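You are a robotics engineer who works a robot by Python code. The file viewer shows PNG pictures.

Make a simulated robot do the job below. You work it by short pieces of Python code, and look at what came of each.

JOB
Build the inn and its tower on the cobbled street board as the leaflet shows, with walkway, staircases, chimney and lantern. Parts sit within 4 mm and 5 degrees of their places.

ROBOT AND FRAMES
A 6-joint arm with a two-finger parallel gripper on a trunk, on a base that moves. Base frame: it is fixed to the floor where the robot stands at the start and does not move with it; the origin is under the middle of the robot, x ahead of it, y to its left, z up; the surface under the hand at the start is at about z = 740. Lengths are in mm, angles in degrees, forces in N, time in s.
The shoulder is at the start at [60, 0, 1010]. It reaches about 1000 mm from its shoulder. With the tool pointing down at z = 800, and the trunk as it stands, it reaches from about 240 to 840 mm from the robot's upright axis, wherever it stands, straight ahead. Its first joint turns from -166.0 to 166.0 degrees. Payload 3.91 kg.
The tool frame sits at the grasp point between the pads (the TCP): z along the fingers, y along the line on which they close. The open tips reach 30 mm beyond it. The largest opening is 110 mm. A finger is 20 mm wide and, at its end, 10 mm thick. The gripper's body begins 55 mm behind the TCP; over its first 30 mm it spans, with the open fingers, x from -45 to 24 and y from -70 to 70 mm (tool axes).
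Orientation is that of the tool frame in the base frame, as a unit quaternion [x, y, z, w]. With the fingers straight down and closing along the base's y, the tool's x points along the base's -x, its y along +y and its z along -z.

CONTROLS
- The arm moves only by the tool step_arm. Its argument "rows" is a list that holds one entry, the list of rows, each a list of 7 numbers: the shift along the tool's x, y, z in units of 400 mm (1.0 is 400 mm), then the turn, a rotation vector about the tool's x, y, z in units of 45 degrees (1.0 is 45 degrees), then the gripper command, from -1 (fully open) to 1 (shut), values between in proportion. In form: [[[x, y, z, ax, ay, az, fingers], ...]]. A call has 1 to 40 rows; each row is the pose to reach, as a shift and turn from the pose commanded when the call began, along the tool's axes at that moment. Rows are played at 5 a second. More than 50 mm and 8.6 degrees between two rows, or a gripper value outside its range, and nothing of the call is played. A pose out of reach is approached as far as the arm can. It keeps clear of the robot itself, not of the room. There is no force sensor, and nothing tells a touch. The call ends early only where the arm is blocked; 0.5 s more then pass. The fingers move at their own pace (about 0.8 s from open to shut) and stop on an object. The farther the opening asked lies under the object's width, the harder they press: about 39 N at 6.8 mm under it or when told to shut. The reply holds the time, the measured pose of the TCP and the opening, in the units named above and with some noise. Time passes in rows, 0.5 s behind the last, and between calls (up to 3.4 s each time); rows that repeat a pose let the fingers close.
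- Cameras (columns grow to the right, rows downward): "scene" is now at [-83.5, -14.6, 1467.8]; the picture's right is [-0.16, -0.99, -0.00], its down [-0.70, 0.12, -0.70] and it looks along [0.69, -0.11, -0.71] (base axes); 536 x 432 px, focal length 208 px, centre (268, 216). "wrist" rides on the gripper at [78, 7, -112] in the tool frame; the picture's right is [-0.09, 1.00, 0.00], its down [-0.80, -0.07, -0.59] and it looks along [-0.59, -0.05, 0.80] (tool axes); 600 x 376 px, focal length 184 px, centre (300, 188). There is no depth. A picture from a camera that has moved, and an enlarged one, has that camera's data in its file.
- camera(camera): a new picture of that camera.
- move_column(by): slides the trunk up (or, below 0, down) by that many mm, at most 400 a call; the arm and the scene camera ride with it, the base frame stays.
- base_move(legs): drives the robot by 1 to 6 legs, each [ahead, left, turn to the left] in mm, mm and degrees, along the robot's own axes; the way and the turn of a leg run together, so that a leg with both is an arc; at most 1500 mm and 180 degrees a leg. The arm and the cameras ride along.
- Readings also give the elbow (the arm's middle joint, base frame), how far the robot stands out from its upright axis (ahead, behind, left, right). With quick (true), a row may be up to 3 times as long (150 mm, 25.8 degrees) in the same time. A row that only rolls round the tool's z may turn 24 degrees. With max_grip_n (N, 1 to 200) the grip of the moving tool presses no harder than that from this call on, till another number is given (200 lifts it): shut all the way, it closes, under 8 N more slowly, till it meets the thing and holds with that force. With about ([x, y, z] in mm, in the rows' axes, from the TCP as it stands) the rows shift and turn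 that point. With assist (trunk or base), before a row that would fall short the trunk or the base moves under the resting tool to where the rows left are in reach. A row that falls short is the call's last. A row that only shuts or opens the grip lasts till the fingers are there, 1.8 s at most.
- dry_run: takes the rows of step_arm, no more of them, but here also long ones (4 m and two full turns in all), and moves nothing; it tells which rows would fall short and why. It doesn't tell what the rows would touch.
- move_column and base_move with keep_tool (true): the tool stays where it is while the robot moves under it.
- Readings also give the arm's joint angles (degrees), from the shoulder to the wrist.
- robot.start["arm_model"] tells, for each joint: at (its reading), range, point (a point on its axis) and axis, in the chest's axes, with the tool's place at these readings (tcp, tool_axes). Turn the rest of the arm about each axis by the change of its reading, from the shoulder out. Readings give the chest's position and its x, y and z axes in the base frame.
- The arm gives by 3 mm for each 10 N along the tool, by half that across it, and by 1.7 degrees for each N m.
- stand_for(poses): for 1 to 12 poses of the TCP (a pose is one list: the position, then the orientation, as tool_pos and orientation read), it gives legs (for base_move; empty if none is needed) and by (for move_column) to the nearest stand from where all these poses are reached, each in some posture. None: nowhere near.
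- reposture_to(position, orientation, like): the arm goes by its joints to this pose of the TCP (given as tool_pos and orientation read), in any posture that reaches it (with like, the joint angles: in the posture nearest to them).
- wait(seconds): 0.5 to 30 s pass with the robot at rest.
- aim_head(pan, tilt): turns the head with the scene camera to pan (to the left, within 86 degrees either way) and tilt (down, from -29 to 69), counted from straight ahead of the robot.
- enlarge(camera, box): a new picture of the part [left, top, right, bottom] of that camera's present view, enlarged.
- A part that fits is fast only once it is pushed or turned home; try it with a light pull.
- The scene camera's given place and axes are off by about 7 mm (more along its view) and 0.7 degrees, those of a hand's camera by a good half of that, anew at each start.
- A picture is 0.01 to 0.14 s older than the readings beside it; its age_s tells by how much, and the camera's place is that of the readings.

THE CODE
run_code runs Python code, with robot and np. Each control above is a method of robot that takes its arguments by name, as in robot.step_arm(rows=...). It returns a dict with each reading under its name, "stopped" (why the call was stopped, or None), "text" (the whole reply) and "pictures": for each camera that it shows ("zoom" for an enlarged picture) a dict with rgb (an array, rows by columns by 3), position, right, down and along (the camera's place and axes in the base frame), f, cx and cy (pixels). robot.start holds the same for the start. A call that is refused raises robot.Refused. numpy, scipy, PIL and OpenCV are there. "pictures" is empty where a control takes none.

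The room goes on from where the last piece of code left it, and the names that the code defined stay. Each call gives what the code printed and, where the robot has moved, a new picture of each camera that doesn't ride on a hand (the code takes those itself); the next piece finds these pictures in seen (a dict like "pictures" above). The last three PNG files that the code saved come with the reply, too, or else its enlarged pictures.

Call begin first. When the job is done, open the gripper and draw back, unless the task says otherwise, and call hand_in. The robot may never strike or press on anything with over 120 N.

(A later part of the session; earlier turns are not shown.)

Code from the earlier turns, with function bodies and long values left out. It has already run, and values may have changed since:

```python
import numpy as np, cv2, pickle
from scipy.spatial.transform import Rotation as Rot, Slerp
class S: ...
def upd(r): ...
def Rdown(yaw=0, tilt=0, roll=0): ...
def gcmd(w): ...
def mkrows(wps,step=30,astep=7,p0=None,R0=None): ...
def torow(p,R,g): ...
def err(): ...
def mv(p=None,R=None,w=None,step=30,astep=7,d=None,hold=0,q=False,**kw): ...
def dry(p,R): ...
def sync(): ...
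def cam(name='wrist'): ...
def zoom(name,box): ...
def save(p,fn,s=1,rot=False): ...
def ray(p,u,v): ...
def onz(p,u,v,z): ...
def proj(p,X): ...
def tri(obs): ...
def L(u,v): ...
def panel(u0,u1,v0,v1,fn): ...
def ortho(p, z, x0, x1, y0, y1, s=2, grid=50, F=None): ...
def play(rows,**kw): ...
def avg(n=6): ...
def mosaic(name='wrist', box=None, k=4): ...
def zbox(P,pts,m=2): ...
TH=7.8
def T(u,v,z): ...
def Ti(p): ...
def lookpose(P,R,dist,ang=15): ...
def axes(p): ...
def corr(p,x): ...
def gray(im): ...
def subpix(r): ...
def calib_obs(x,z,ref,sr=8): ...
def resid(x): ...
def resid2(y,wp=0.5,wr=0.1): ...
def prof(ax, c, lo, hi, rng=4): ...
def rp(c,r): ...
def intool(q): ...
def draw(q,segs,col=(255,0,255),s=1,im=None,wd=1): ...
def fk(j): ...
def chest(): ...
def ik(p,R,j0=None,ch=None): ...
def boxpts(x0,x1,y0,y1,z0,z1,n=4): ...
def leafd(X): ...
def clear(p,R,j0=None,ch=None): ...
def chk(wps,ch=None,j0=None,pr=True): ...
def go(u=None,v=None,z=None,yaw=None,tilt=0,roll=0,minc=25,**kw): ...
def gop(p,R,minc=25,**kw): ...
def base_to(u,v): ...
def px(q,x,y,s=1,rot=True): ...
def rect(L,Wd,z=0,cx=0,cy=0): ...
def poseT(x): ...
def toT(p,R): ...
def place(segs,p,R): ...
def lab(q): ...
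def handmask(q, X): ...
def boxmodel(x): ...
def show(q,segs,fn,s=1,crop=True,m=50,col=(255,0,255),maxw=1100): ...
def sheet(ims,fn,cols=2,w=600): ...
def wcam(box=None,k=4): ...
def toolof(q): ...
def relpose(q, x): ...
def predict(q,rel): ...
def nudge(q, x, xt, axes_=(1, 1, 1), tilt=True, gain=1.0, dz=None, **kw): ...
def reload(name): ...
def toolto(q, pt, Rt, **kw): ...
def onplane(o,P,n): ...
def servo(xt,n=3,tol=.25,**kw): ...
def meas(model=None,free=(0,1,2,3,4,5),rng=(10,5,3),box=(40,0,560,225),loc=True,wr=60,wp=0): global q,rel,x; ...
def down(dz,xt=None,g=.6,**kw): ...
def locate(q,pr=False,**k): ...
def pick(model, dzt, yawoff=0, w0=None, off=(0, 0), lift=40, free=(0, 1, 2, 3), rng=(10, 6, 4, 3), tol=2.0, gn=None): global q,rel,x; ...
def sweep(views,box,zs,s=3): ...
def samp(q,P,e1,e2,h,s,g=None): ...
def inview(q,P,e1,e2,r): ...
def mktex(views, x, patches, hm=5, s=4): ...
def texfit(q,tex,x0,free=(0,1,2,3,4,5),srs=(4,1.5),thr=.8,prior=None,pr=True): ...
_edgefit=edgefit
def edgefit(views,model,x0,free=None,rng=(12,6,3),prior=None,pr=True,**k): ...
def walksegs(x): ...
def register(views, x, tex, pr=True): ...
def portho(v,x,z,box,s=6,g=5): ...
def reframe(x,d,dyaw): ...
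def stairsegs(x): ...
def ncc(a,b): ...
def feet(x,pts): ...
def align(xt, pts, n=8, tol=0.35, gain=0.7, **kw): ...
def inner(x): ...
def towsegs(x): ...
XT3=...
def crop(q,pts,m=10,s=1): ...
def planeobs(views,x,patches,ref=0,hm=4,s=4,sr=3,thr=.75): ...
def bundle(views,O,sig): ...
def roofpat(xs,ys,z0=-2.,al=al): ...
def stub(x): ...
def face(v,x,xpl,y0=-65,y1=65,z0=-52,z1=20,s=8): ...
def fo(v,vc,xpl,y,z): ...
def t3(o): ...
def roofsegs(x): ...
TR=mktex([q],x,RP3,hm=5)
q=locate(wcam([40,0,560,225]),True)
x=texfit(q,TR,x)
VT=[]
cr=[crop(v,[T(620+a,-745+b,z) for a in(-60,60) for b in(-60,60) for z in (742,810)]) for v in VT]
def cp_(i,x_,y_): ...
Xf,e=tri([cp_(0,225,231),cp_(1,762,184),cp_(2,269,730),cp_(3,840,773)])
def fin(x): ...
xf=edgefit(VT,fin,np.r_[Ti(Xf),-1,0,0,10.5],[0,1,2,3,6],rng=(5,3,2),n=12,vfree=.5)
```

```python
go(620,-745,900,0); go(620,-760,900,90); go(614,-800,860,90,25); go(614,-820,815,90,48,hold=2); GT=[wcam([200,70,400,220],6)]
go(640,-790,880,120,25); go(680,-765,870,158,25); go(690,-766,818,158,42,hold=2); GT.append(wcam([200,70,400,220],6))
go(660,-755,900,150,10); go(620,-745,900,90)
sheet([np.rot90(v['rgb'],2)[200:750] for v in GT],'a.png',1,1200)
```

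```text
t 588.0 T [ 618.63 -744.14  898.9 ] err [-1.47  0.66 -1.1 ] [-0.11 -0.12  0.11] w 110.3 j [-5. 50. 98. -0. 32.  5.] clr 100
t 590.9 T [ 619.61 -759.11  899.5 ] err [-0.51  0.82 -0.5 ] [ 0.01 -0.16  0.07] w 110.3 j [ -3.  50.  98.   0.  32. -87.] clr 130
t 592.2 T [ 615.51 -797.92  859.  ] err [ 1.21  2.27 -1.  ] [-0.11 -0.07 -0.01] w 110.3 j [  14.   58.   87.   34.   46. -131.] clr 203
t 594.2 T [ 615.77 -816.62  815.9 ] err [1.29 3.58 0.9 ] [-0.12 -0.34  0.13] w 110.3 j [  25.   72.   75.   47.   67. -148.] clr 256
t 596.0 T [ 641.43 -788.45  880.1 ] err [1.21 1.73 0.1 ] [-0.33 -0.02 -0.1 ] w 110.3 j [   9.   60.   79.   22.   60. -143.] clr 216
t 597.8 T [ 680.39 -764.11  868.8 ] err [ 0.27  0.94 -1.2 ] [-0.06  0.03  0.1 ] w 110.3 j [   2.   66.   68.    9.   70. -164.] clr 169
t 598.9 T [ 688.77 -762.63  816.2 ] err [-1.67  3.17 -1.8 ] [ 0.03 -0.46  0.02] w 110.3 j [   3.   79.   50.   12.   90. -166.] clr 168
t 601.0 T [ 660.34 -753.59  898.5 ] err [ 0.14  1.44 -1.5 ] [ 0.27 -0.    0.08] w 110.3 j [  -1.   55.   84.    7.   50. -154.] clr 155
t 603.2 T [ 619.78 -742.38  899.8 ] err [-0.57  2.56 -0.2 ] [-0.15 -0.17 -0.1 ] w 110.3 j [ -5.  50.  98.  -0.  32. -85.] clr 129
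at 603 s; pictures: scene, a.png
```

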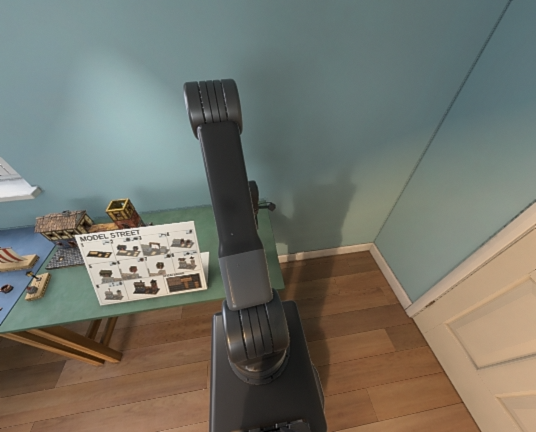

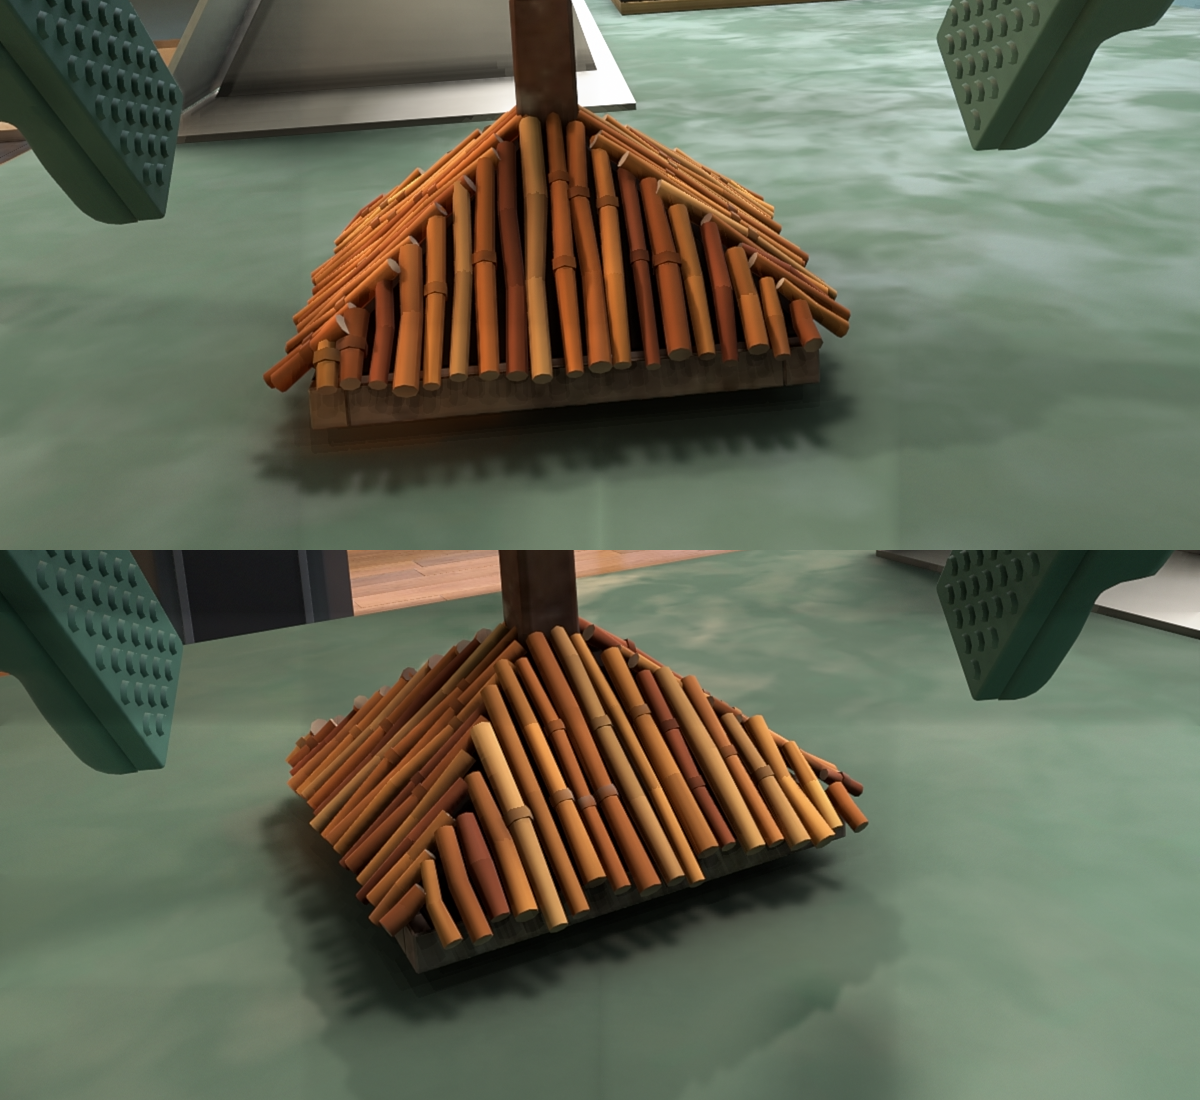

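```python
al2=np.radians(35.5)
TP=[]
for k in range(4):
    Rk=Rot.from_euler('z',90*k,degrees=True).as_matrix()
    for r in np.arange(14,48,2.5):
        for t_ in np.arange(-r+3,r-2.9,2.5):
            TP.append((tuple(Rk@np.array([t_,r,-55+(47-r)*np.tan(al2)+1.5])),tuple(Rk@np.array([1,0,0])),tuple(Rk@np.array([0,np.cos(al2),-np.sin(al2)]))))
VV2=VT+GT
O=np.vstack([planeobs(VV2,xf,TP,r_,hm=4,sr=3,thr=.8)+np.array([0,10000*r_,0,0]) for r_ in (1,2)])
VV2,ks2,X2,e2,cnt2=bundle(VV2,O,[(.6,.08)]*6)
gd2=(e2<.2)&(cnt2>=3); print(gd2.sum())
xf=edgefit(VV2[:4],fin,xf,[0,1,2,3,6],rng=(5,3,2),n=12)
def gp(i,x_,y_): return px(VV2[4+i],x_,y_-550*i+200)
p,R=poseT(xf[:6])
Xc,e=tri([gp(0,818,383),gp(1,419,973)]); c0=R.T@(Xc-p); print('corner',c0,e)
zc=Xc[2]
for o in (gp(0,312,429),gp(1,845,838)): print(R.T@(onz(*o,zc)-p))
# finial sides in the low views
for o,P_,n_ in [(gp(0,515,60),p,R[:,1]),(gp(0,576,60),p,R[:,1])]: print(R.T@(onplane(o,P_-5*n_,n_)-p))
sheet([show(v,fin(xf),None,6,m=15) for v in VV2],'b.png',6,200)
```

```text
BA obs [2054 2244 2239 1813  380  172] med 0.179 shift [np.float64(0.7), np.float64(1.3), np.float64(1.2), np.float64(2.0), np.float64(2.5), np.float64(1.5)]
757
fit [ 613.34 -736.41  810.77   -0.74    0.      0.     11.39] n [44, 40, 46, 48] med px 0.42 
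corner [ 42.05 -40.42 -64.18] [0.6, 0.6]
[-40.75 -40.78 -64.18]
[ 41.46  42.51 -64.18]
[ -5.51  -5.   -12.  ]
[  6.06  -5.   -12.8 ]
at 603 s; pictures: b.png
```

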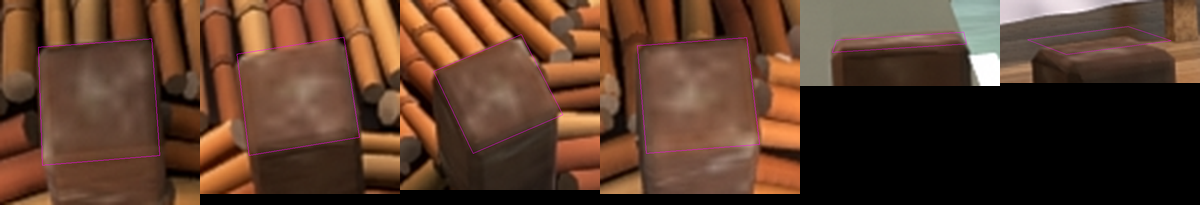

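```python
xf2=reframe(xf,(.3,.2,0),.2)
p,R=poseT(xf2[:6]); Xl2=(X2-p)@R
TP2=[(tuple(Xl2[i]),TP[k%10000][1],TP[k%10000][2]) for i,k in enumerate(ks2) if gd2[i]][::2]
TF2=mktex(VV2[:1],xf2,TP2,hm=4); print(len(TF2['pat']))
go(xf2[0],xf2[1],900,xf2[3],w=40); go(z=852,hold=2)
q=wcam(); x=texfit(q,TF2,xf2,(0,1,2,3)); print(x[:3]-xf2[:3])
def trsegs(x): return place(rect(11.4,11.4)+rect(60.8,60.8,-68.7)+[((-5.7,s*5.7,0),(-5.7,s*5.7,-22)) for s in(-1,1)],*poseT(x[:6]))
show(q,trsegs(x),'a.png',2,m=100)
if np.abs(x[:2]-xf2[:2]).max()<3:
    TF2=mktex([q],x,TP2,hm=4)
    pick(TF2,9,0,lift=25)
show(q,trsegs(x),'b.png',2,m=100)
```

```text
379
t 606.3 T [ 613.35 -732.62  898.8 ] err [-0.78  3.52 -1.2 ] [-0.21 -0.24 -0.04] w 40.2 j [ -6.  50. 100.  -1.  30.   8.] clr 119
t 607.4 T [ 613.82 -733.59  852.1 ] err [-0.18  2.62  0.1 ] [-0.21 -0.24 -0.04] w 40.2 j [-6. 56. 99. -1. 25.  8.] clr 100
tex [ 613.19 -735.55  810.82   -0.55    0.      0.  ] n 264 med px 0.18
[-0.45  0.66  0.05]
t 608.6 T [ 612.   -735.06  820.  ] err [-0.59  2.58  0.24] [-0.21 -0.24 -0.05] w 40.2 j [-6. 61. 98. -1. 21.  8.] clr 94
tex [ 612.6  -734.93  811.46   -0.53    0.      0.  ] n 222 med px 0.13
before closing [ 0.12 -0.27  0.14]
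tex [ 612.53 -734.16  811.78   -0.7     0.      0.  ] n 196 med px 0.27
closed [0.15 0.27 9.05] 10.7 roll -0.36 pitch -0.11
t 611.9 T [ 611.7 -733.6  844.7] err [-1.09  3.98 -0.06] [-0.22 -0.13 -0.05] w 10.7 j [-6. 57. 99. -1. 24.  8.] clr 99
  x [ 612.63 -734.43  836.47   -0.91   -0.32   -0.03] n 196 rel [0.21 0.59 8.92] pitch -0.06 w 10.7 cmd-act [-0.59 -2.72 -0.63]
at 612 s; pictures: scene, a.png, b.png
```

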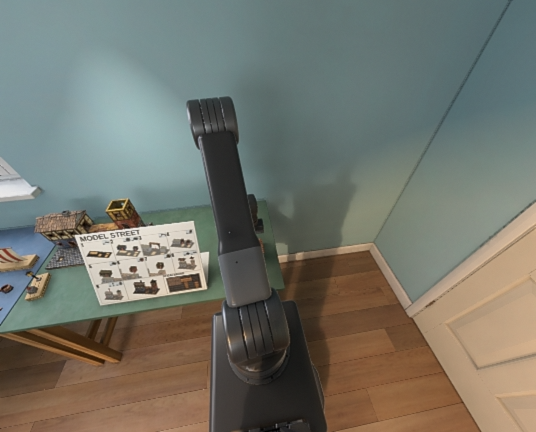

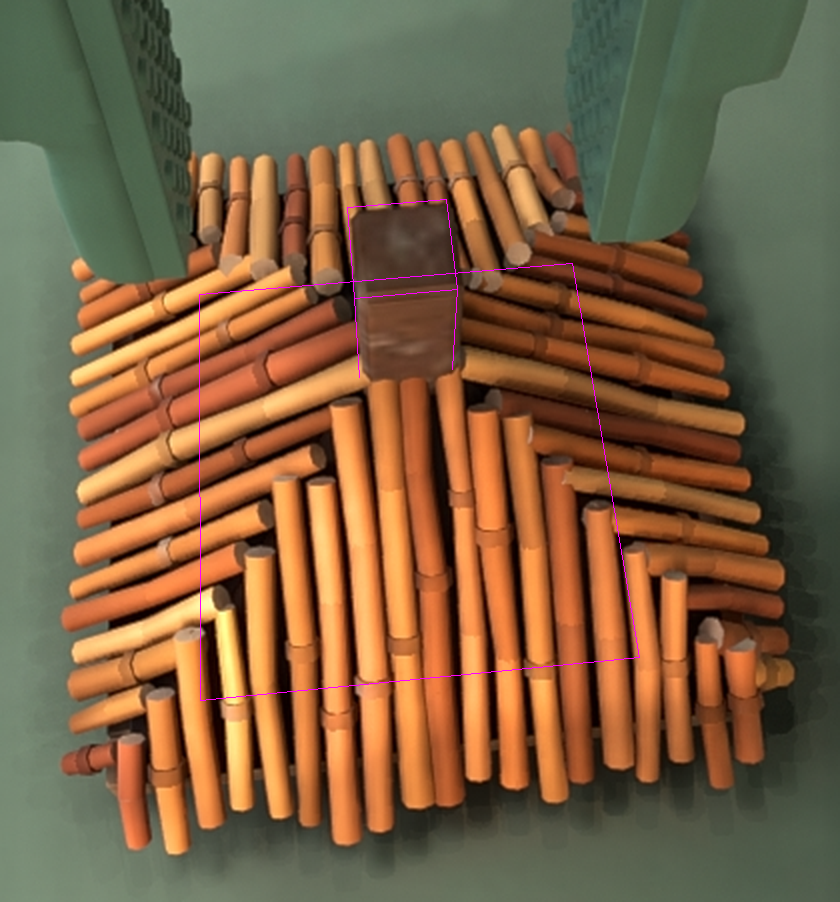

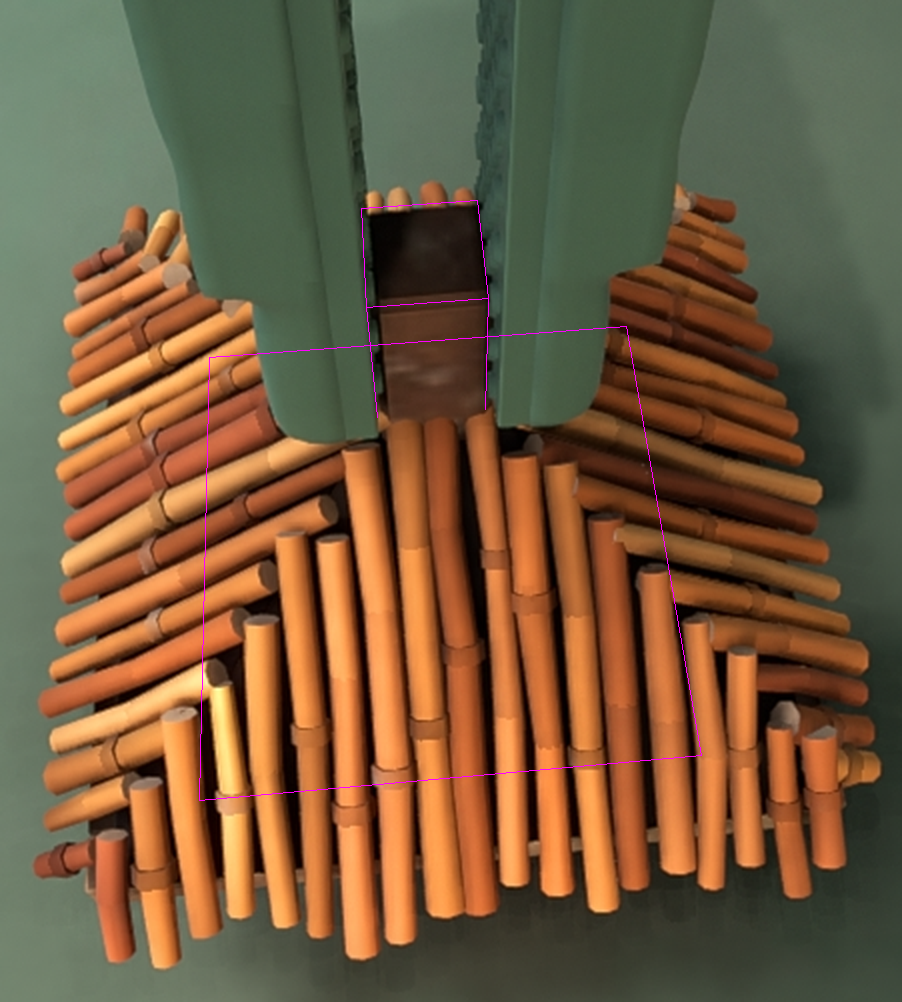

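```python
xn=reframe(x,(0,-.4,0),.2)
p,R=poseT(x[:6]); pn,Rn=poseT(xn[:6])
TP3=[(tuple(Rn.T@(p+R@np.array(P)-pn)),e1,e2) for P,e1,e2 in TP2]
x=xn; TF2=mktex([q],x,TP3,hm=4); rel=relpose(q,x)
go(z=1000); go(620,-720,1150,0)
base_to(115,0)
go(800,-40,1130,0); go(823,-40,1080,hold=2); meas(TF2)
xc=edgefit([q],inner,XT3,[0,1,3],rng=(6,3,3)); show(q,list(inner(xc)),'a.png',1,m=250)
go(823,-149,1075,hold=2); meas(TF2)
xt=np.array([823.35,-149.25,1036,0.45,0,0]); servo(xt,1,model=TF2)
TF=[(31,31,-68.7),(31,-31,-68.7),(-31,31,-68.7),(-31,-31,-68.7)]
xt[2]=1025.5; m=align(xt,TF,tol=.45,model=TF2); print(q.get('n'))
show(q,trsegs(x),'b.png',1,crop=False)
```

```text
t 613.6 T [ 611.49 -735.09 1000.  ] err [-1.09  2.48  0.  ] [-0.22 -0.13 -0.05] w 10.7 j [-6. 37. 99. -0. 44.  7.] clr 114
t 615.2 T [ 618.26 -716.64 1149.8 ] err [-2.18  3.09 -0.2 ] [-0.33 -0.25 -0.12] w 10.7 j [-8. 24. 88. -0. 68.  9.] clr 130
base [ 116.05    0.56 1123.5 ] 8.053932753808132 None tool [ 623.06    1.45 1150.2 ]
t 621.1 T [ 801.68  -40.78 1129.7 ] err [ 1.77 -0.54 -0.3 ] [ 0.24 -0.1  -0.  ] w 10.7 j [-2. 47. 55.  0. 78.  2.] clr 118
t 622.2 T [ 823.73  -38.25 1079.  ] err [ 0.49  1.84 -1.  ] [ 0.24 -0.1  -0.  ] w 10.7 j [-2. 52. 53.  0. 75.  2.] clr 196
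  x [ 823.69  -38.42 1070.87   -0.39    0.22   -0.15] n 166 rel [0.34 0.14 8.68] pitch 0.13 w 10.7 cmd-act [-1.02 -1.4   0.44]
fit [ 824.03 -149.72  953.6    90.41    0.      0.     62.77   62.72] n [120] med px 0.07 
t 624.3 T [ 822.62 -148.01 1074.4 ] err [-0.51  0.93 -0.6 ] [-0.24  0.1  -0.12] w 10.7 j [ 8. 55. 49. -0. 76. -7.] clr 189
  x [ 823.35 -147.26 1064.95   -0.44   -0.07    0.07] n 187 rel [0.34 0.15 8.6 ] pitch 0.09 w 10.7 cmd-act [-0.72 -1.61  1.45]
  nudge [ -0.01  -2.   -28.95] [ 0.08 -0.06  0.89]
  x [ 823.28 -149.36 1036.1     0.59   -0.07   -0.25] n 180 rel [0.36 0.17 8.62] pitch 0.14 w 10.7 cmd-act [-0.63 -1.49  1.33]
  off [-0.07 -0.11  0.1   0.14 -0.07 -0.25]
  nudge [  0.08   0.07 -10.61] [ 0.02  0.18 -0.1 ]
  x [ 823.3  -149.7  1026.26    0.58   -0.08   -0.3 ] n 178 rel [0.37 0.17 8.63] pitch 0.17 w 10.7 cmd-act [-0.59 -1.08  0.56]
  nudge [ 0.06  0.31 -0.  ] [ 0.03  0.22 -0.09]
  x [ 823.77 -149.21 1026.2     0.57    0.54    0.23] n 177 rel [0.34 0.17 8.64] pitch 0.12 w 10.7 cmd-act [-1.04 -1.16  0.62]
  nudge [-0.32  0.03  0.  ] [-0.35 -0.21 -0.08]
  x [ 823.88 -149.31 1025.32    0.05    0.05    0.36] n 178 rel [0.35 0.17 8.63] pitch 0.13 w 10.7 cmd-act [-1.5  -1.11  1.5 ]
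  aligned: max 0.32 [ 0.1   0.   -0.18]
391
at 628 s; pictures: scene, a.png, b.png
```

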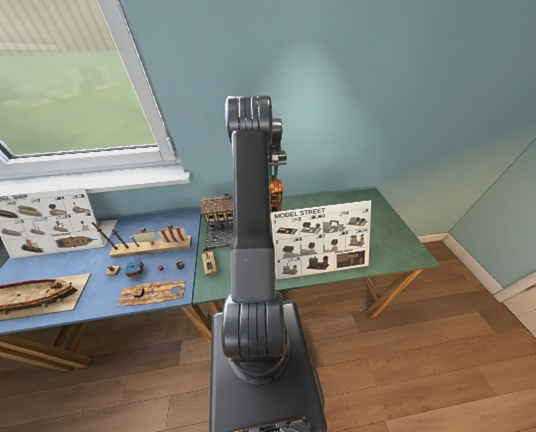

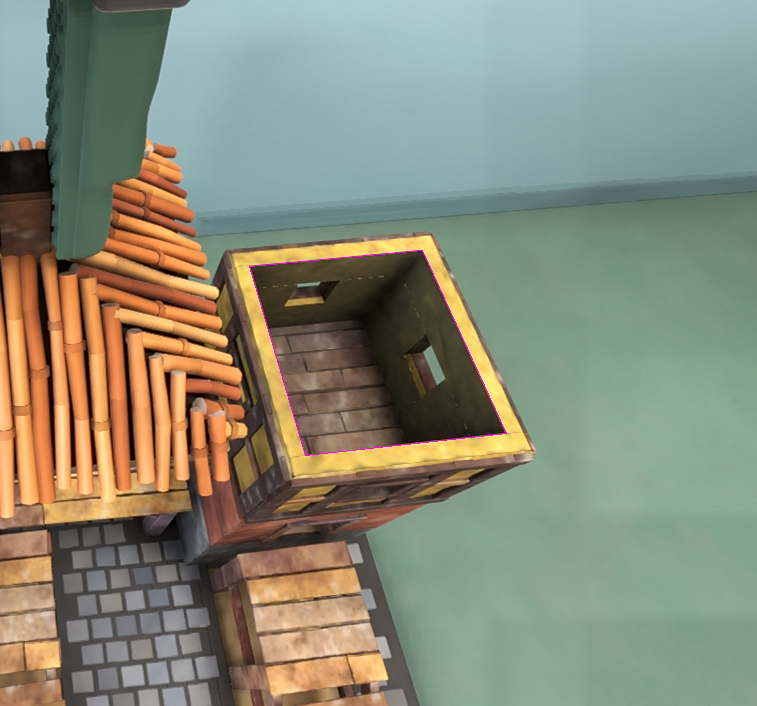

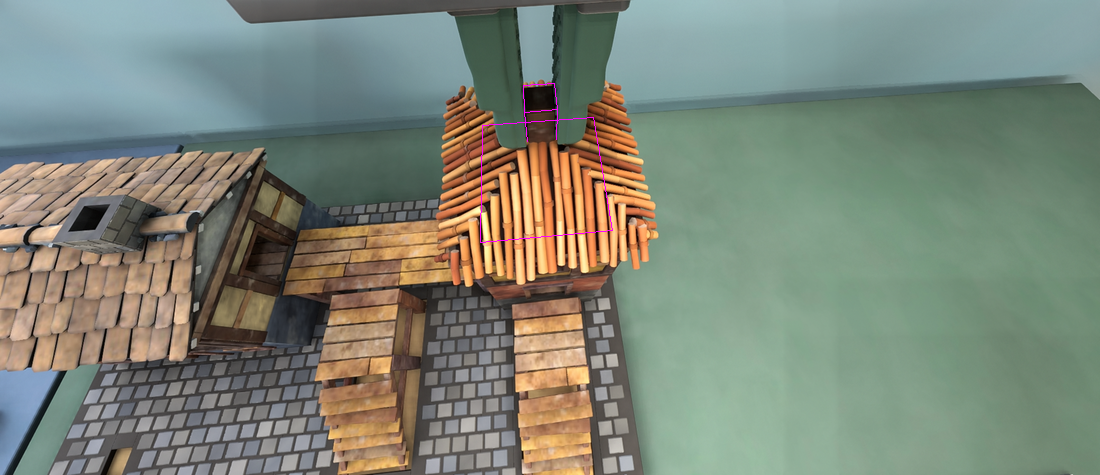

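```python
for i in range(5):
    a=down(2.2,model=TF2)
    if a<1.0: break
if x[2]<1019.3:
    down(1.5,model=TF2)
    mv(d=[0,0,3],q=True); mv(w=40,hold=4,q=True); go(z=1075,step=15,hold=2)
    q=locate(wcam([40,0,560,225]),True); x=texfit(q,TF2,x); XTR=x.copy()
show(q,trsegs(x),'a.png',1,m=200)
```

```text
x [ 824.18 -149.19 1023.79    0.04    0.05    0.38] n 182 rel [0.34 0.17 8.64] pitch 0.13 w 10.7 cmd-act [-1.79 -1.23  0.83]
  down 2.2 -> 1.53
  x [ 823.73 -148.8  1021.3     0.01    0.05    0.36] n 179 rel [0.35 0.17 8.63] pitch 0.13 w 10.7 cmd-act [-1.34 -1.63  1.12]
  down 2.2 -> 2.48
  x [ 823.8  -149.17 1019.18    0.01    0.06    0.37] n 181 rel [0.35 0.17 8.63] pitch 0.13 w 10.7 cmd-act [-1.42 -1.25  1.04]
  down 2.2 -> 2.12
  x [ 823.89 -148.58 1018.37   -0.01    0.01    0.14] n 182 rel [0.36 0.17 8.62] pitch 0.14 w 10.7 cmd-act [-1.48 -1.85 -0.34]
  down 2.2 -> 0.81
  x [ 824.14 -148.74 1018.17   -0.01    0.05    0.02] n 183 rel [0.36 0.17 8.62] pitch 0.15 w 10.7 cmd-act [-1.71 -1.68 -1.65]
  down 1.5 -> 0.20
t 635.4 T [ 824.4  -149.77 1075.8 ] err [1.47 1.03 0.8 ] [ 0.22 -0.12 -0.16] w 39.6 j [ 8. 55. 49.  0. 76. -8.] clr 170
loc n 422 d [ 1.2  -0.06 -1.09] [ 0.01  0.01 -0.04] med px 0.11
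tex [ 823.44 -149.28 1018.35    0.01    0.32   -0.15] n 184 med px 0.21
at 635 s; pictures: scene, a.png
```

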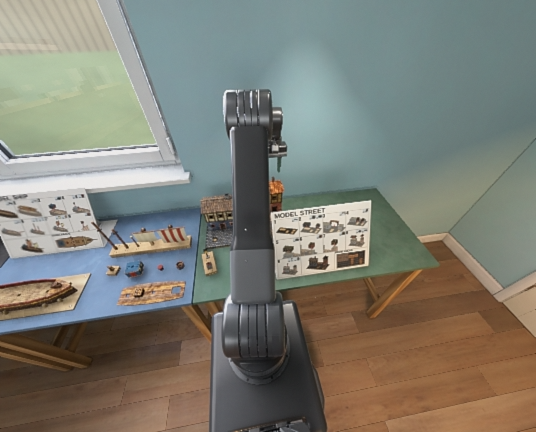

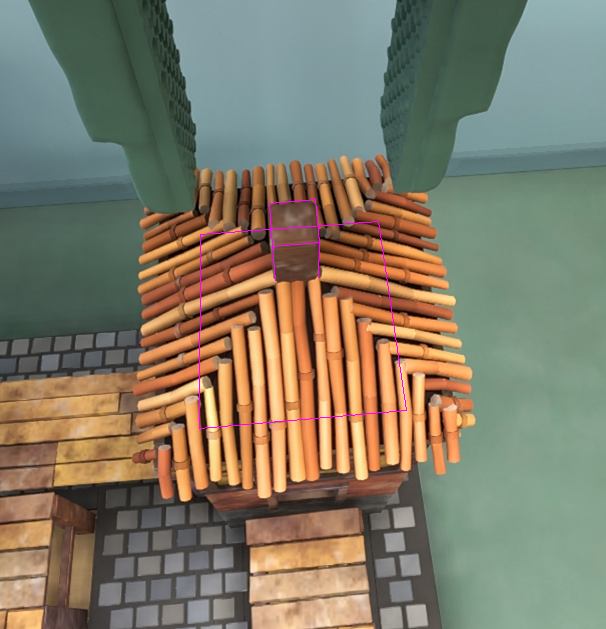

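```python
go(740,-60,1120,0); go(620,100,1080,0,w=110)
base_to(90,110)
VL=[]
go(600,190,920,0,hold=2); VL.append(locate(wcam([40,0,560,225]),True))
go(600,180,900,90,hold=2); VL.append(locate(wcam([40,0,560,225]),True))
go(590,150,880,90,30,hold=2); VL.append(locate(wcam([40,0,560,225]),True))
go(600,180,920,0); go(600,180,910,-80,hold=2); VL.append(locate(wcam([40,0,560,225]),True))
HB=[T(a,b,z) for a in(520,660) for b in(150,240) for z in (742,830)]
CL=[crop(v,HB) for v in VL]
sheet([np.rot90(v['rgb'],2) for v in CL],'a.png',2,600)
```

```text
t 637.0 T [ 740.73  -58.37 1119.2 ] err [ 0.5   1.72 -0.8 ] [ 0.12 -0.11 -0.  ] w 39.6 j [-0. 40. 68. -0. 71.  1.] clr 145
t 639.6 T [ 622.21   99.88 1078.9 ] err [ 2.21  0.18 -1.1 ] [ 0.24 -0.1  -0.12] w 110.1 j [-20.  30.  92.   0.  57.  20.] clr 98
base [  89.62  110.46 1123.5 ] 8.163322931656507 None tool [ 594.81  210.02 1079.4 ]
t 643.0 T [600.45 189.36 921.6 ] err [ 0.54 -0.57  1.6 ] [ 0.24 -0.1   0.11] w 110.1 j [-18.  48.  97.   0.  35.  18.] clr 211
loc n 404 d [-1.42 -0.9  -0.78] [ 0.09 -0.02 -0.01] med px 0.08
t 646.4 T [600.8  179.32 899.9 ] err [ 0.88 -0.56 -0.1 ] [-0.09  0.08 -0.1 ] w 110.1 j [-17.  50.  97.  -0.  32. -73.] clr 167
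loc n 296 d [-0.7  -2.18 -0.14] [-0.04 -0.2   0.08] med px 0.09
t 647.9 T [590.93 149.28 880.  ] err [ 1.02 -0.58  0.  ] [-0.28  0.04  0.11] w 110.1 j [   2.   55.   91.   45.   45. -128.] clr 79
loc n 224 d [-0.33  0.5  -0.12] [-0.02 -0.08  0.04] med px 0.09
t 651.2 T [601.51 180.13 920.3 ] err [1.48 0.34 0.3 ] [-0.11 -0.12  0.11] w 110.1 j [-17.  48.  97.  -0.  35.  17.] clr 85
t 654.0 T [599.38 179.31 909.3 ] err [-0.52 -0.76 -0.7 ] [-0.12  0.23 -0.14] w 110.1 j [-17.  49.  97.  -0.  34.  97.] clr 189
loc n 300 d [ 0.21 -1.25  0.28] [0.01 0.05 0.02] med px 0.09
at 654 s; pictures: scene, a.png
```

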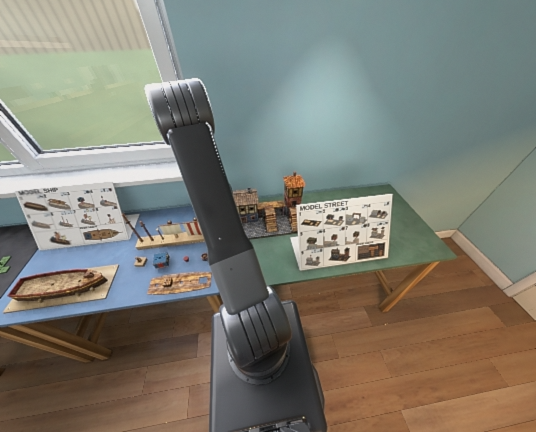

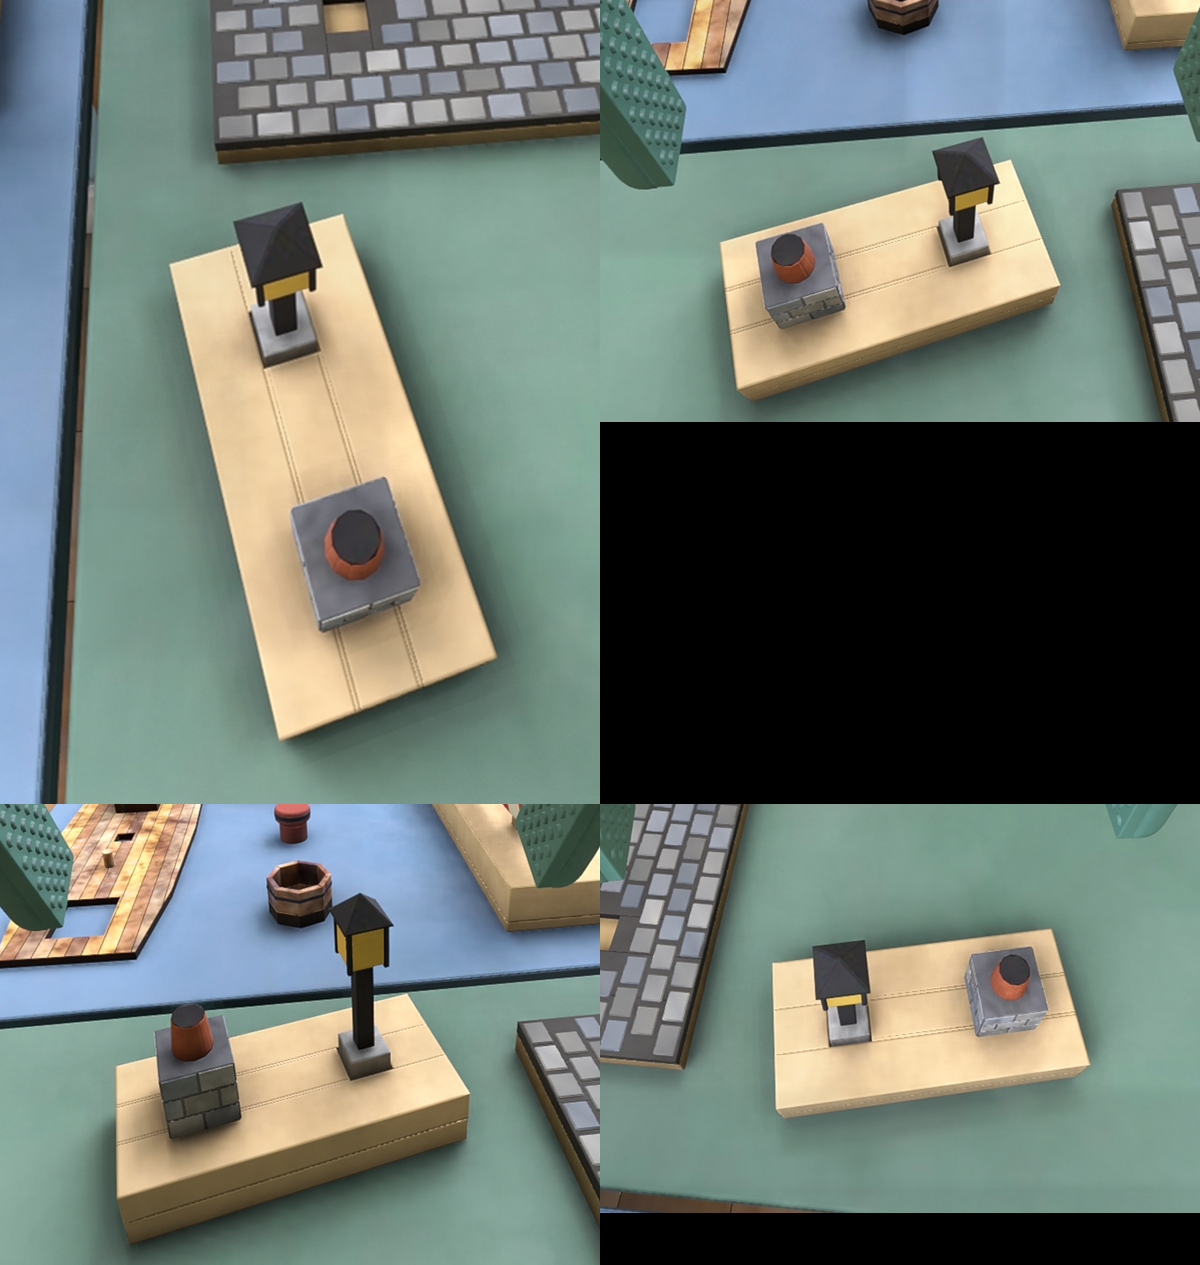

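```python
def lp(i,x_,y_):
    s=600/CL[i]['rgb'].shape[1]; return px(CL[i],x_-600*(i%2),y_-804*(i//2),s)
def tt(n,*o): X,e=tri([lp(*a) for a in o]); print(n,Ti(X),e); return Ti(X)
tt('holder',(0,496,657),(1,738,387),(2,118,1198),(3,1051,930))
tt('holder',(0,344,215),(1,1060,286),(2,469,1093),(3,773,963))
cap=[tt('cap near-right',(0,321,266),(1,943,196),(2,351,936),(3,865,941)),tt('cap far-right',(0,302,203),(1,999,181),(2,393,926),(3,813,946)),tt('cap near-left',(0,251,286),(1,933,152),(2,332,908),(3,868,989))]
tt('apex',(0,277,236),(1,966,158),(2,360,893),(3,841,967))
tt('base top',(0,317,341),(1,947,257),(2,349,1061))
tt('base top',(1,988,247),(2,389,1053))
chm=[tt('chim nr',(0,420,584),(1,764,304),(2,163,1082),(3,1032,947)),tt('chim fr',(0,386,478),(1,837,285),(2,234,1067),(3,975,952)),tt('chim fl',(0,291,508),(1,824,224),(2,224,1016),(3,982,1011)),tt('chim nl',(0,320,618),(1,756,239),(3,1047,1005))]
tt('pot',(0,356,536),(1,789,249),(2,188,1016),(3,1015,969))
tt('chim bottom',(1,781,328),(2,169,1137))
tt('head bottom',(1,950,211),(2,354,974))
```

```text
holder [533.59 152.28 761.86] [0.3, 0.4, 0.1, 0.0]
holder [640.36 174.54 762.51] [0.1, 0.1, 0.1, 0.1]
cap near-right [603.17 184.48 820.23] [0.1, 1.6, 1.7, 0.2]
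cap far-right [618.08 187.47 820.38] [0.1, 0.5, 0.3, 0.3]
cap near-left [600.33 199.02 820.52] [0.6, 0.5, 0.4, 0.5]
apex [608.68 193.96 826.97] [0.8, 1.1, 1.3, 1.0]
base top [603.02 185.27 770.19] [0.4, 0.4, 0.1]
base top [616.87 187.79 769.24] [0.1, 0.1]
chim nr [546.33 169.26 786.23] [0.3, 1.0, 1.0, 0.3]
chim fr [567.1  173.09 785.72] [0.3, 1.0, 0.8, 1.2]
chim fl [563.42 193.57 786.56] [1.2, 0.2, 0.4, 1.2]
chim nl [542.31 189.83 788.92] [0.6, 0.1, 0.5]
pot [554.58 181.71 798.19] [0.1, 0.3, 0.2, 0.3]
chim bottom [546.15 169.03 763.2 ] [0.3, 0.3]
head bottom [604.78 187.16 803.73] [1.0, 1.0]
at 654 s; pictures: none, as the robot has not moved
```

```python
def lant(x):
    # x: pose(6), cap, base, base z, post
    c,b,zb,pw=x[6:10]
    sg=rect(c,c)+rect(b,b,zb)
    return place(sg,*poseT(x[:6]))
xl=edgefit([VL[0],VL[1],VL[2],VL[3]],lant,[609,193.3,820.3,11.8,0,0,15,13,-50.6,5.5],[0,1,2,3,4,5,6,7,8],rng=(5,3,2),n=12)
def chim(x): return place(rect(x[6],x[6]),*poseT(x[:6]))
xc=edgefit(VL,chim,[554.7,181.4,786.3,11.5,0,0,21],[0,1,2,3,6],rng=(5,3,2),n=16)
sheet([show(v,lant(xl),None,5,m=20) for v in VL]+[show(v,chim(xc),None,5,m=25) for v in VL],'a.png',4,300)
c,A=chest()
for du,dz in [(0,0),(-50,-150),(0,-200)]:
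    ch=(c+T(du,0,dz),A); print(du,dz)
    chk([(T(600,191,z),Rdown(TH+12,25)) for z in (900,830)]+[(T(706,165,z),Rdown(TH,25)) for z in (880,825)],ch,j0=[-17,50,0,100,0,30,17])
```

```text
fit [609.07 193.41 819.92  12.04   0.05  -0.06  15.81  13.96 -50.86   5.5 ] n [94, 88, 76, 96] med px 0.29 
fit [554.4  181.61 785.3   12.22   0.     0.    22.  ] n [64, 64, 60, 64] med px 0.32 
0 0
[600. 191. 900.] j [-18.  49. 108.  23.  -3. -17.] e 6.1 {'upper': 425, 'fore': 303, 'wrist': 235, 'hand': 200}
[600. 191. 830.] j [-19.  60. 106.  15. -12.  -8.] e 0.0 {'upper': 401, 'fore': 299, 'wrist': 229, 'hand': 197}
[706. 165. 880.] j [   1.   57.   97. -153.   -0.  152.] e 0.0 {'upper': 368, 'fore': 162, 'wrist': 162, 'hand': 186}
[706. 165. 825.] j [   1.   64.   91. -181.    0.  180.] e 1.7 {'upper': 336, 'fore': 151, 'wrist': 151, 'hand': 186}
-50 -150
[600. 191. 900.] j [-17.  32. 102.  -6.  22.  11.] e 0.0 {'upper': 404, 'fore': 310, 'wrist': 235, 'hand': 200}
[600. 191. 830.] j [-17.  41. 105. -13.  10.  17.] e 0.0 {'upper': 404, 'fore': 296, 'wrist': 229, 'hand': 197}
[706. 165. 880.] j [-13.  44.  85. -12.  27.  22.] e 0.0 {'upper': 398, 'fore': 278, 'wrist': 216, 'hand': 186}
[706. 165. 825.] j [-12.  49.  87. -16.  20.  26.] e 0.0 {'upper': 376, 'fore': 270, 'wrist': 214, 'hand': 186}
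0 -200
[600. 191. 900.] j [-19.  21. 107.  -7.  27.  13.] e 0.0 {'upper': 344, 'fore': 310, 'wrist': 235, 'hand': 200}
[600. 191. 830.] j [-19.  30. 112. -13.  13.  20.] e 0.0 {'upper': 344, 'fore': 295, 'wrist': 229, 'hand': 197}
[706. 165. 880.] j [-14.  34.  92. -12.  30.  23.] e 0.0 {'upper': 344, 'fore': 276, 'wrist': 216, 'hand': 186}
[706. 165. 825.] j [-14.  40.  95. -16.  22.  28.] e 0.0 {'upper': 344, 'fore': 268, 'wrist': 214, 'hand': 186}
at 654 s; pictures: a.png
```

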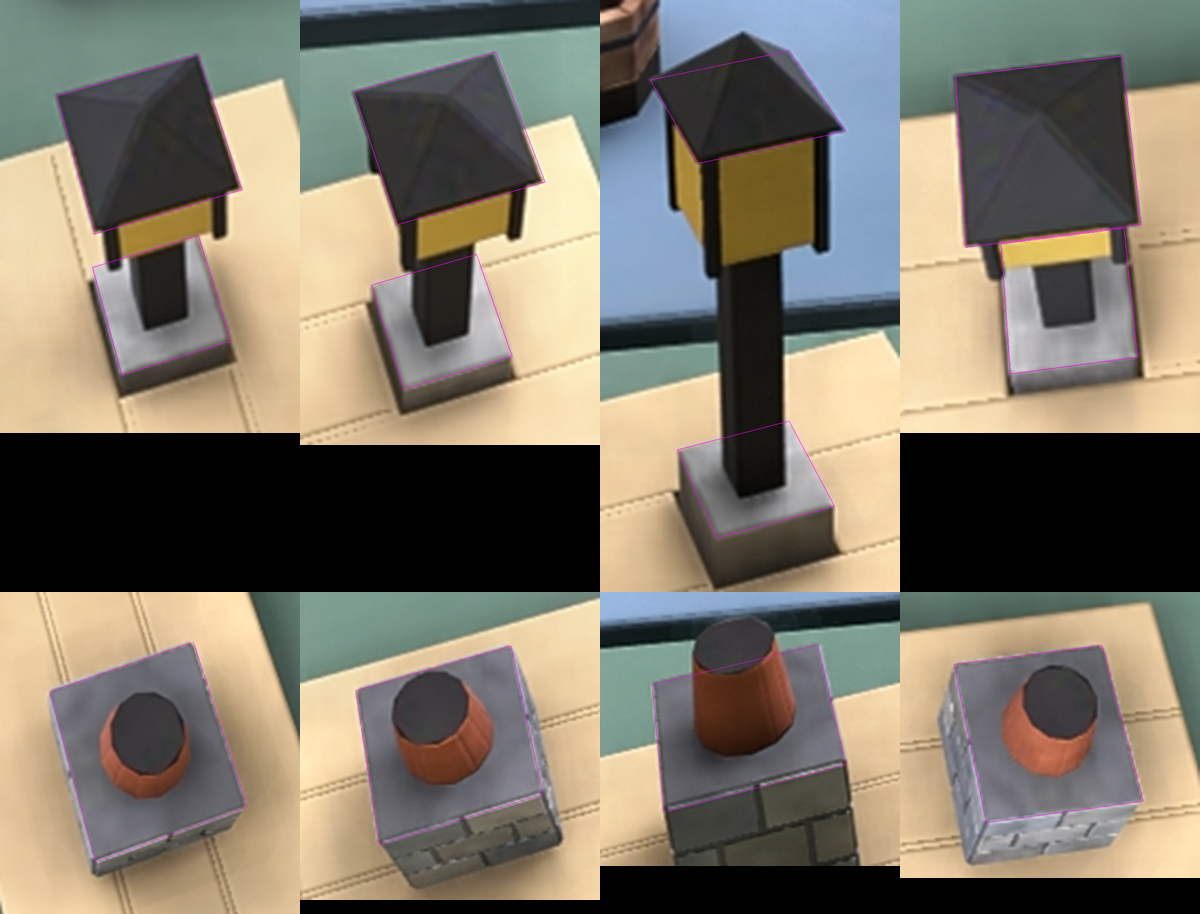

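```python
go(600,190,1000,0,w=40); go(600,190,1140)
base_to(50,110)
r=upd(robot.move_column(by=-200)); sync(); print(Ti(S.pos),r['stopped'])
p,R=poseT(xl[:4]); g=Ti(p+R@np.array([-8.5,0,0]))
go(g[0],g[1],930,xl[3],25); go(g[0]-8,g[1]-1.7,868,hold=2)
q=locate(wcam([40,0,560,225],4),True); q=wcam([225,60,375,200],6)
x=edgefit([q],lant,xl,[0,1,2],rng=(12,6,3)); print(x[:3]-xl[:3])
show(q,lant(x),'a.png',2,m=120)
```

```text
t 656.8 T [ 600.23  188.48 1000.2 ] err [ 0.44 -1.47  0.2 ] [-0.12  0.11 -0.  ] w 39.8 j [-18.  39.  95.  -0.  46.  18.] clr 200
t 658.3 T [ 599.25  190.13 1141.1 ] err [-0.76  0.03  1.1 ] [-0.24  0.1  -0.12] w 39.8 j [-18.  26.  87.  -0.  67.  18.] clr 216
base [  51.5   109.93 1124.5 ] 8.157651516297062 None tool [ 560.2   189.53 1140.3 ]
[559.74 188.38 941.3 ] None
t 663.6 T [601.63 192.03 930.4 ] err [0.81 0.51 0.4 ] [-0.08  0.13  0.08] w 39.8 j [-18.  23.  98.  -4.  34.   9.] clr 204
t 664.7 T [593.47 191.43 866.2 ] err [ 0.51  1.58 -1.8 ] [-0.1   0.24  0.09] w 39.8 j [-18.  28. 104.  -6.  23.  11.] clr 198
loc n 459 d [ 0.01 -1.05 -0.29] [0.03 0.   0.03] med px 0.09
fit [609.64 194.5  820.03  12.04   0.05  -0.06  15.81  13.96 -50.86   5.5 ] n [204] med px 0.46 
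[0.57 1.09 0.1 ]
at 665 s; pictures: scene, a.png
```

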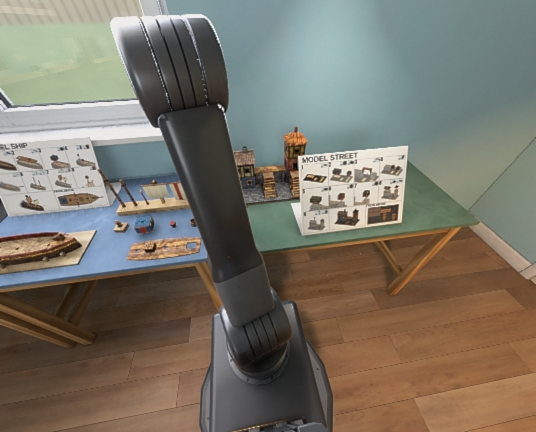

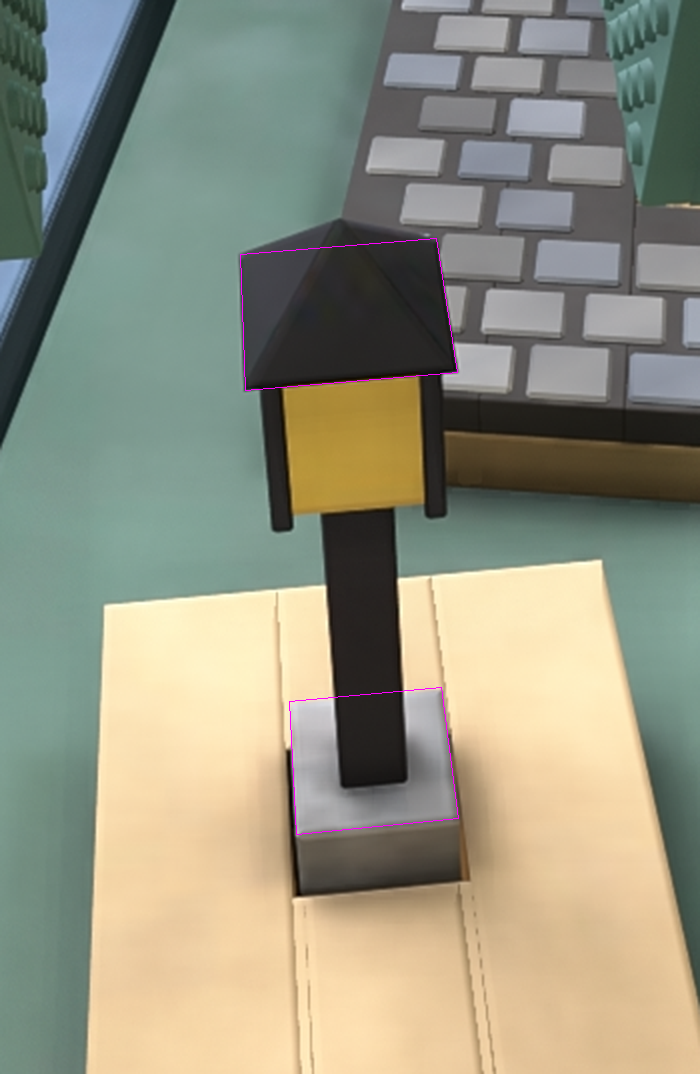

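```python
src20=r'''
def wcam2(box=(240,60,360,200),loc=True):
    a=wcam([40,0,560,225],4)
    if loc: a=locate(a)
    b=wcam(list(box),6)
    for k in('position','right','down','along'): b[k]=a[k]
    b['n']=a.get('n'); S.wide=a
    return b
def meas2(model,free=(0,1,2,3,4,5),rng=(10,5,3),wr=60,wy=0,wp=0,loc=True,box=(240,60,360,200)):
    global q,x,rel
    q=wcam2(box,loc); tp,tR=toolof(q); r0=rel[1].copy()
    def prior(xx):
        Rr=tR.T@poseT(xx[:6])[1]; return [wr*(np.degrees(Rr[1,2])-S.roll), wy*np.degrees(Rr[1,0]), wp*np.degrees(Rr[0,2]-r0[0,2])]
    x=x.copy(); x[:6]=predict(q,rel); x=_edgefit([q],model,x,list(free),rng=rng,prior=prior,pr=False,n=16); rel=relpose(q,x)
    print('  x',x[:6],'n',int(S.O[0][0].sum()),q['n'],'rel',rel[0],'pitch %.2f roll %.2f yaw %.2f'%(np.degrees(np.arcsin(rel[1][0,2])),np.degrees(rel[1][1,2]),np.degrees(rel[1][1,0])),'w',S.w,'cmd-act',Ti(S.cp-tp)); return x
'''
open('h.py','a').write(src20); exec(src20)
q=wcam2()
def lant2(x):
    c,b,zb,pw=x[6:10]; c/=2;b/=2;pw/=2
    sg=[((-c,c,0),(-c,-c,0)),((-c,c,0),(c,c,0)),((-c,-c,0),(c,-c,0)),((-b,b,zb),(-b,-b,zb)),((-b,b,zb),(b,b,zb)),((-b,-b,zb),(b,-b,zb)),((-pw,pw,zb),(-pw,-pw,zb)),((-pw,pw,zb),(-pw,pw,-28)),((-pw,-pw,zb),(-pw,-pw,-28))]
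    return place(sg,*poseT(x[:6]))
xl=edgefit([q,VL[0]],lant2,xl,[6,7,9],rng=(4,3),n=16)
x=edgefit([q],lant2,xl,[0,1,2],rng=(6,3),n=16)
toolto(q,poseT(xl[:4])[0]+poseT(xl[:4])[1]@np.array([-8.5-6,0,9.8+13]),Rdown(TH+xl[3],25),hold=2,step=10)
q=wcam2(); toolto(q,poseT(xl[:4])[0]+poseT(xl[:4])[1]@np.array([-8.5,0,9.8]),Rdown(TH+xl[3],25),hold=2,step=6)
q=wcam2(); x=edgefit([q],lant2,xl,[0,1,2],rng=(6,3),n=16); rel=relpose(q,x); print(rel[0],toT(*toolof(q)))
show(q,lant2(x),'a.png',1.5,m=120)
```

```text
fit [609.07 193.41 819.92  12.04   0.05  -0.06  15.85  14.29 -50.86   5.77] n [144, 144] med px 0.37 
fit [609.62 193.53 819.77  12.04   0.05  -0.06  15.85  14.29 -50.86   5.77] n [144] med px 0.38 
t 665.8 T [594.47 190.59 842.8 ] err [ 0.81  0.44 -0.66] [-0.09  0.24  0.24] w 39.8 j [-18.  31. 105.  -7.  19.  12.] clr 197
t 666.9 T [601.16 192.29 830.3 ] err [1.77 1.21 0.18] [ 0.02  0.29 -0.17] w 39.8 j [-18.  34. 105.  -9.  18.  14.] clr 198
fit [609.29 193.47 820.13  12.04   0.05  -0.06  15.85  14.29 -50.86   5.77] n [144] med px 0.32 
[-3.59 -0.   12.48] [ 601.    191.73  829.97 -168.45   -4.97   23.41]
at 667 s; pictures: scene, a.png
```

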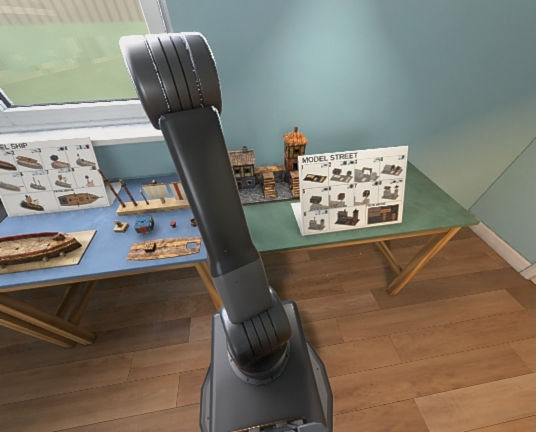

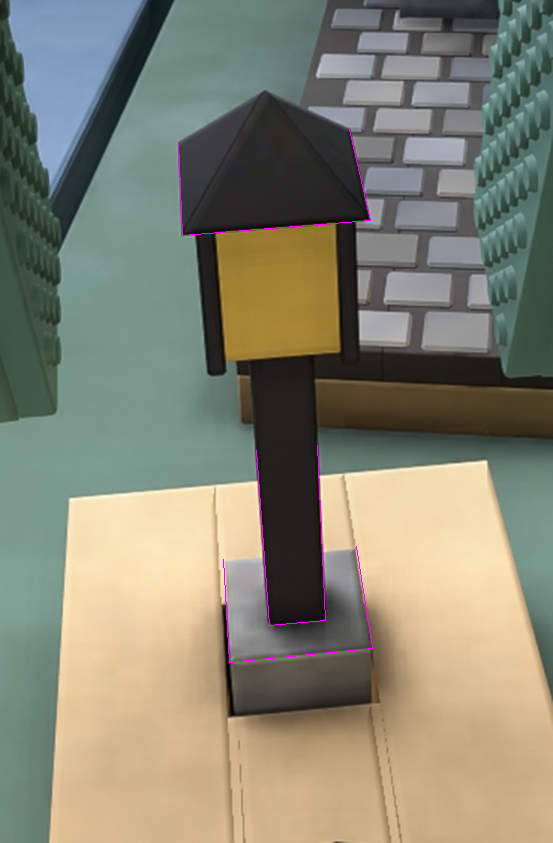

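```python
xl=x.copy()
mv(w=22,hold=3,q=True); mv(w=0,hold=8,q=True,max_grip_n=30)
meas2(lant2,wr=5,wy=5); I1=show(q,lant2(x),None,1.3,m=120)
go(z=Ti(S.cp)[2]+6,step=3,hold=2); meas2(lant2,wr=5,wy=5)
go(z=Ti(S.cp)[2]+24,step=6,hold=2); meas2(lant2,wr=5,wy=5); I2=show(q,lant2(x),None,1.3,m=160)
sheet([I1,I2],'a.png',2,550)
```

```text
x [613.84 193.84 817.52  11.76  -0.28   1.26] n 110 391 rel [-6.79 -0.07 17.37] pitch -26.25 roll 0.01 yaw 0.04 w 14.7 cmd-act [-1.38  0.16 -0.28]
t 671.8 T [600.56 191.57 834.  ] err [ 1.27  0.41 -2.12] [-0.18 -0.   -0.09] w 14.7 j [-18.  33. 105.  -9.  18.  15.] clr 198
  x [613.64 193.88 823.2   11.75  -0.32   1.29] n 110 390 rel [-6.67 -0.11 17.18] pitch -26.24 roll -0.03 yaw 0.03 w 14.7 cmd-act [-1.36  0.02  0.15]
t 673.1 T [599.55 191.6  860.3 ] err [0.27 0.31 0.18] [-0.18 -0.   -0.09] w 14.7 j [-18.  30. 103.  -8.  22.  13.] clr 199
  x [611.47 194.39 848.57  11.73  -0.27   0.72] n 110 443 rel [-5.61 -0.04 15.41] pitch -25.68 roll 0.04 yaw 0.04 w 14.7 cmd-act [-0.87 -0.77 -0.06]
at 673 s; pictures: scene, a.png
```

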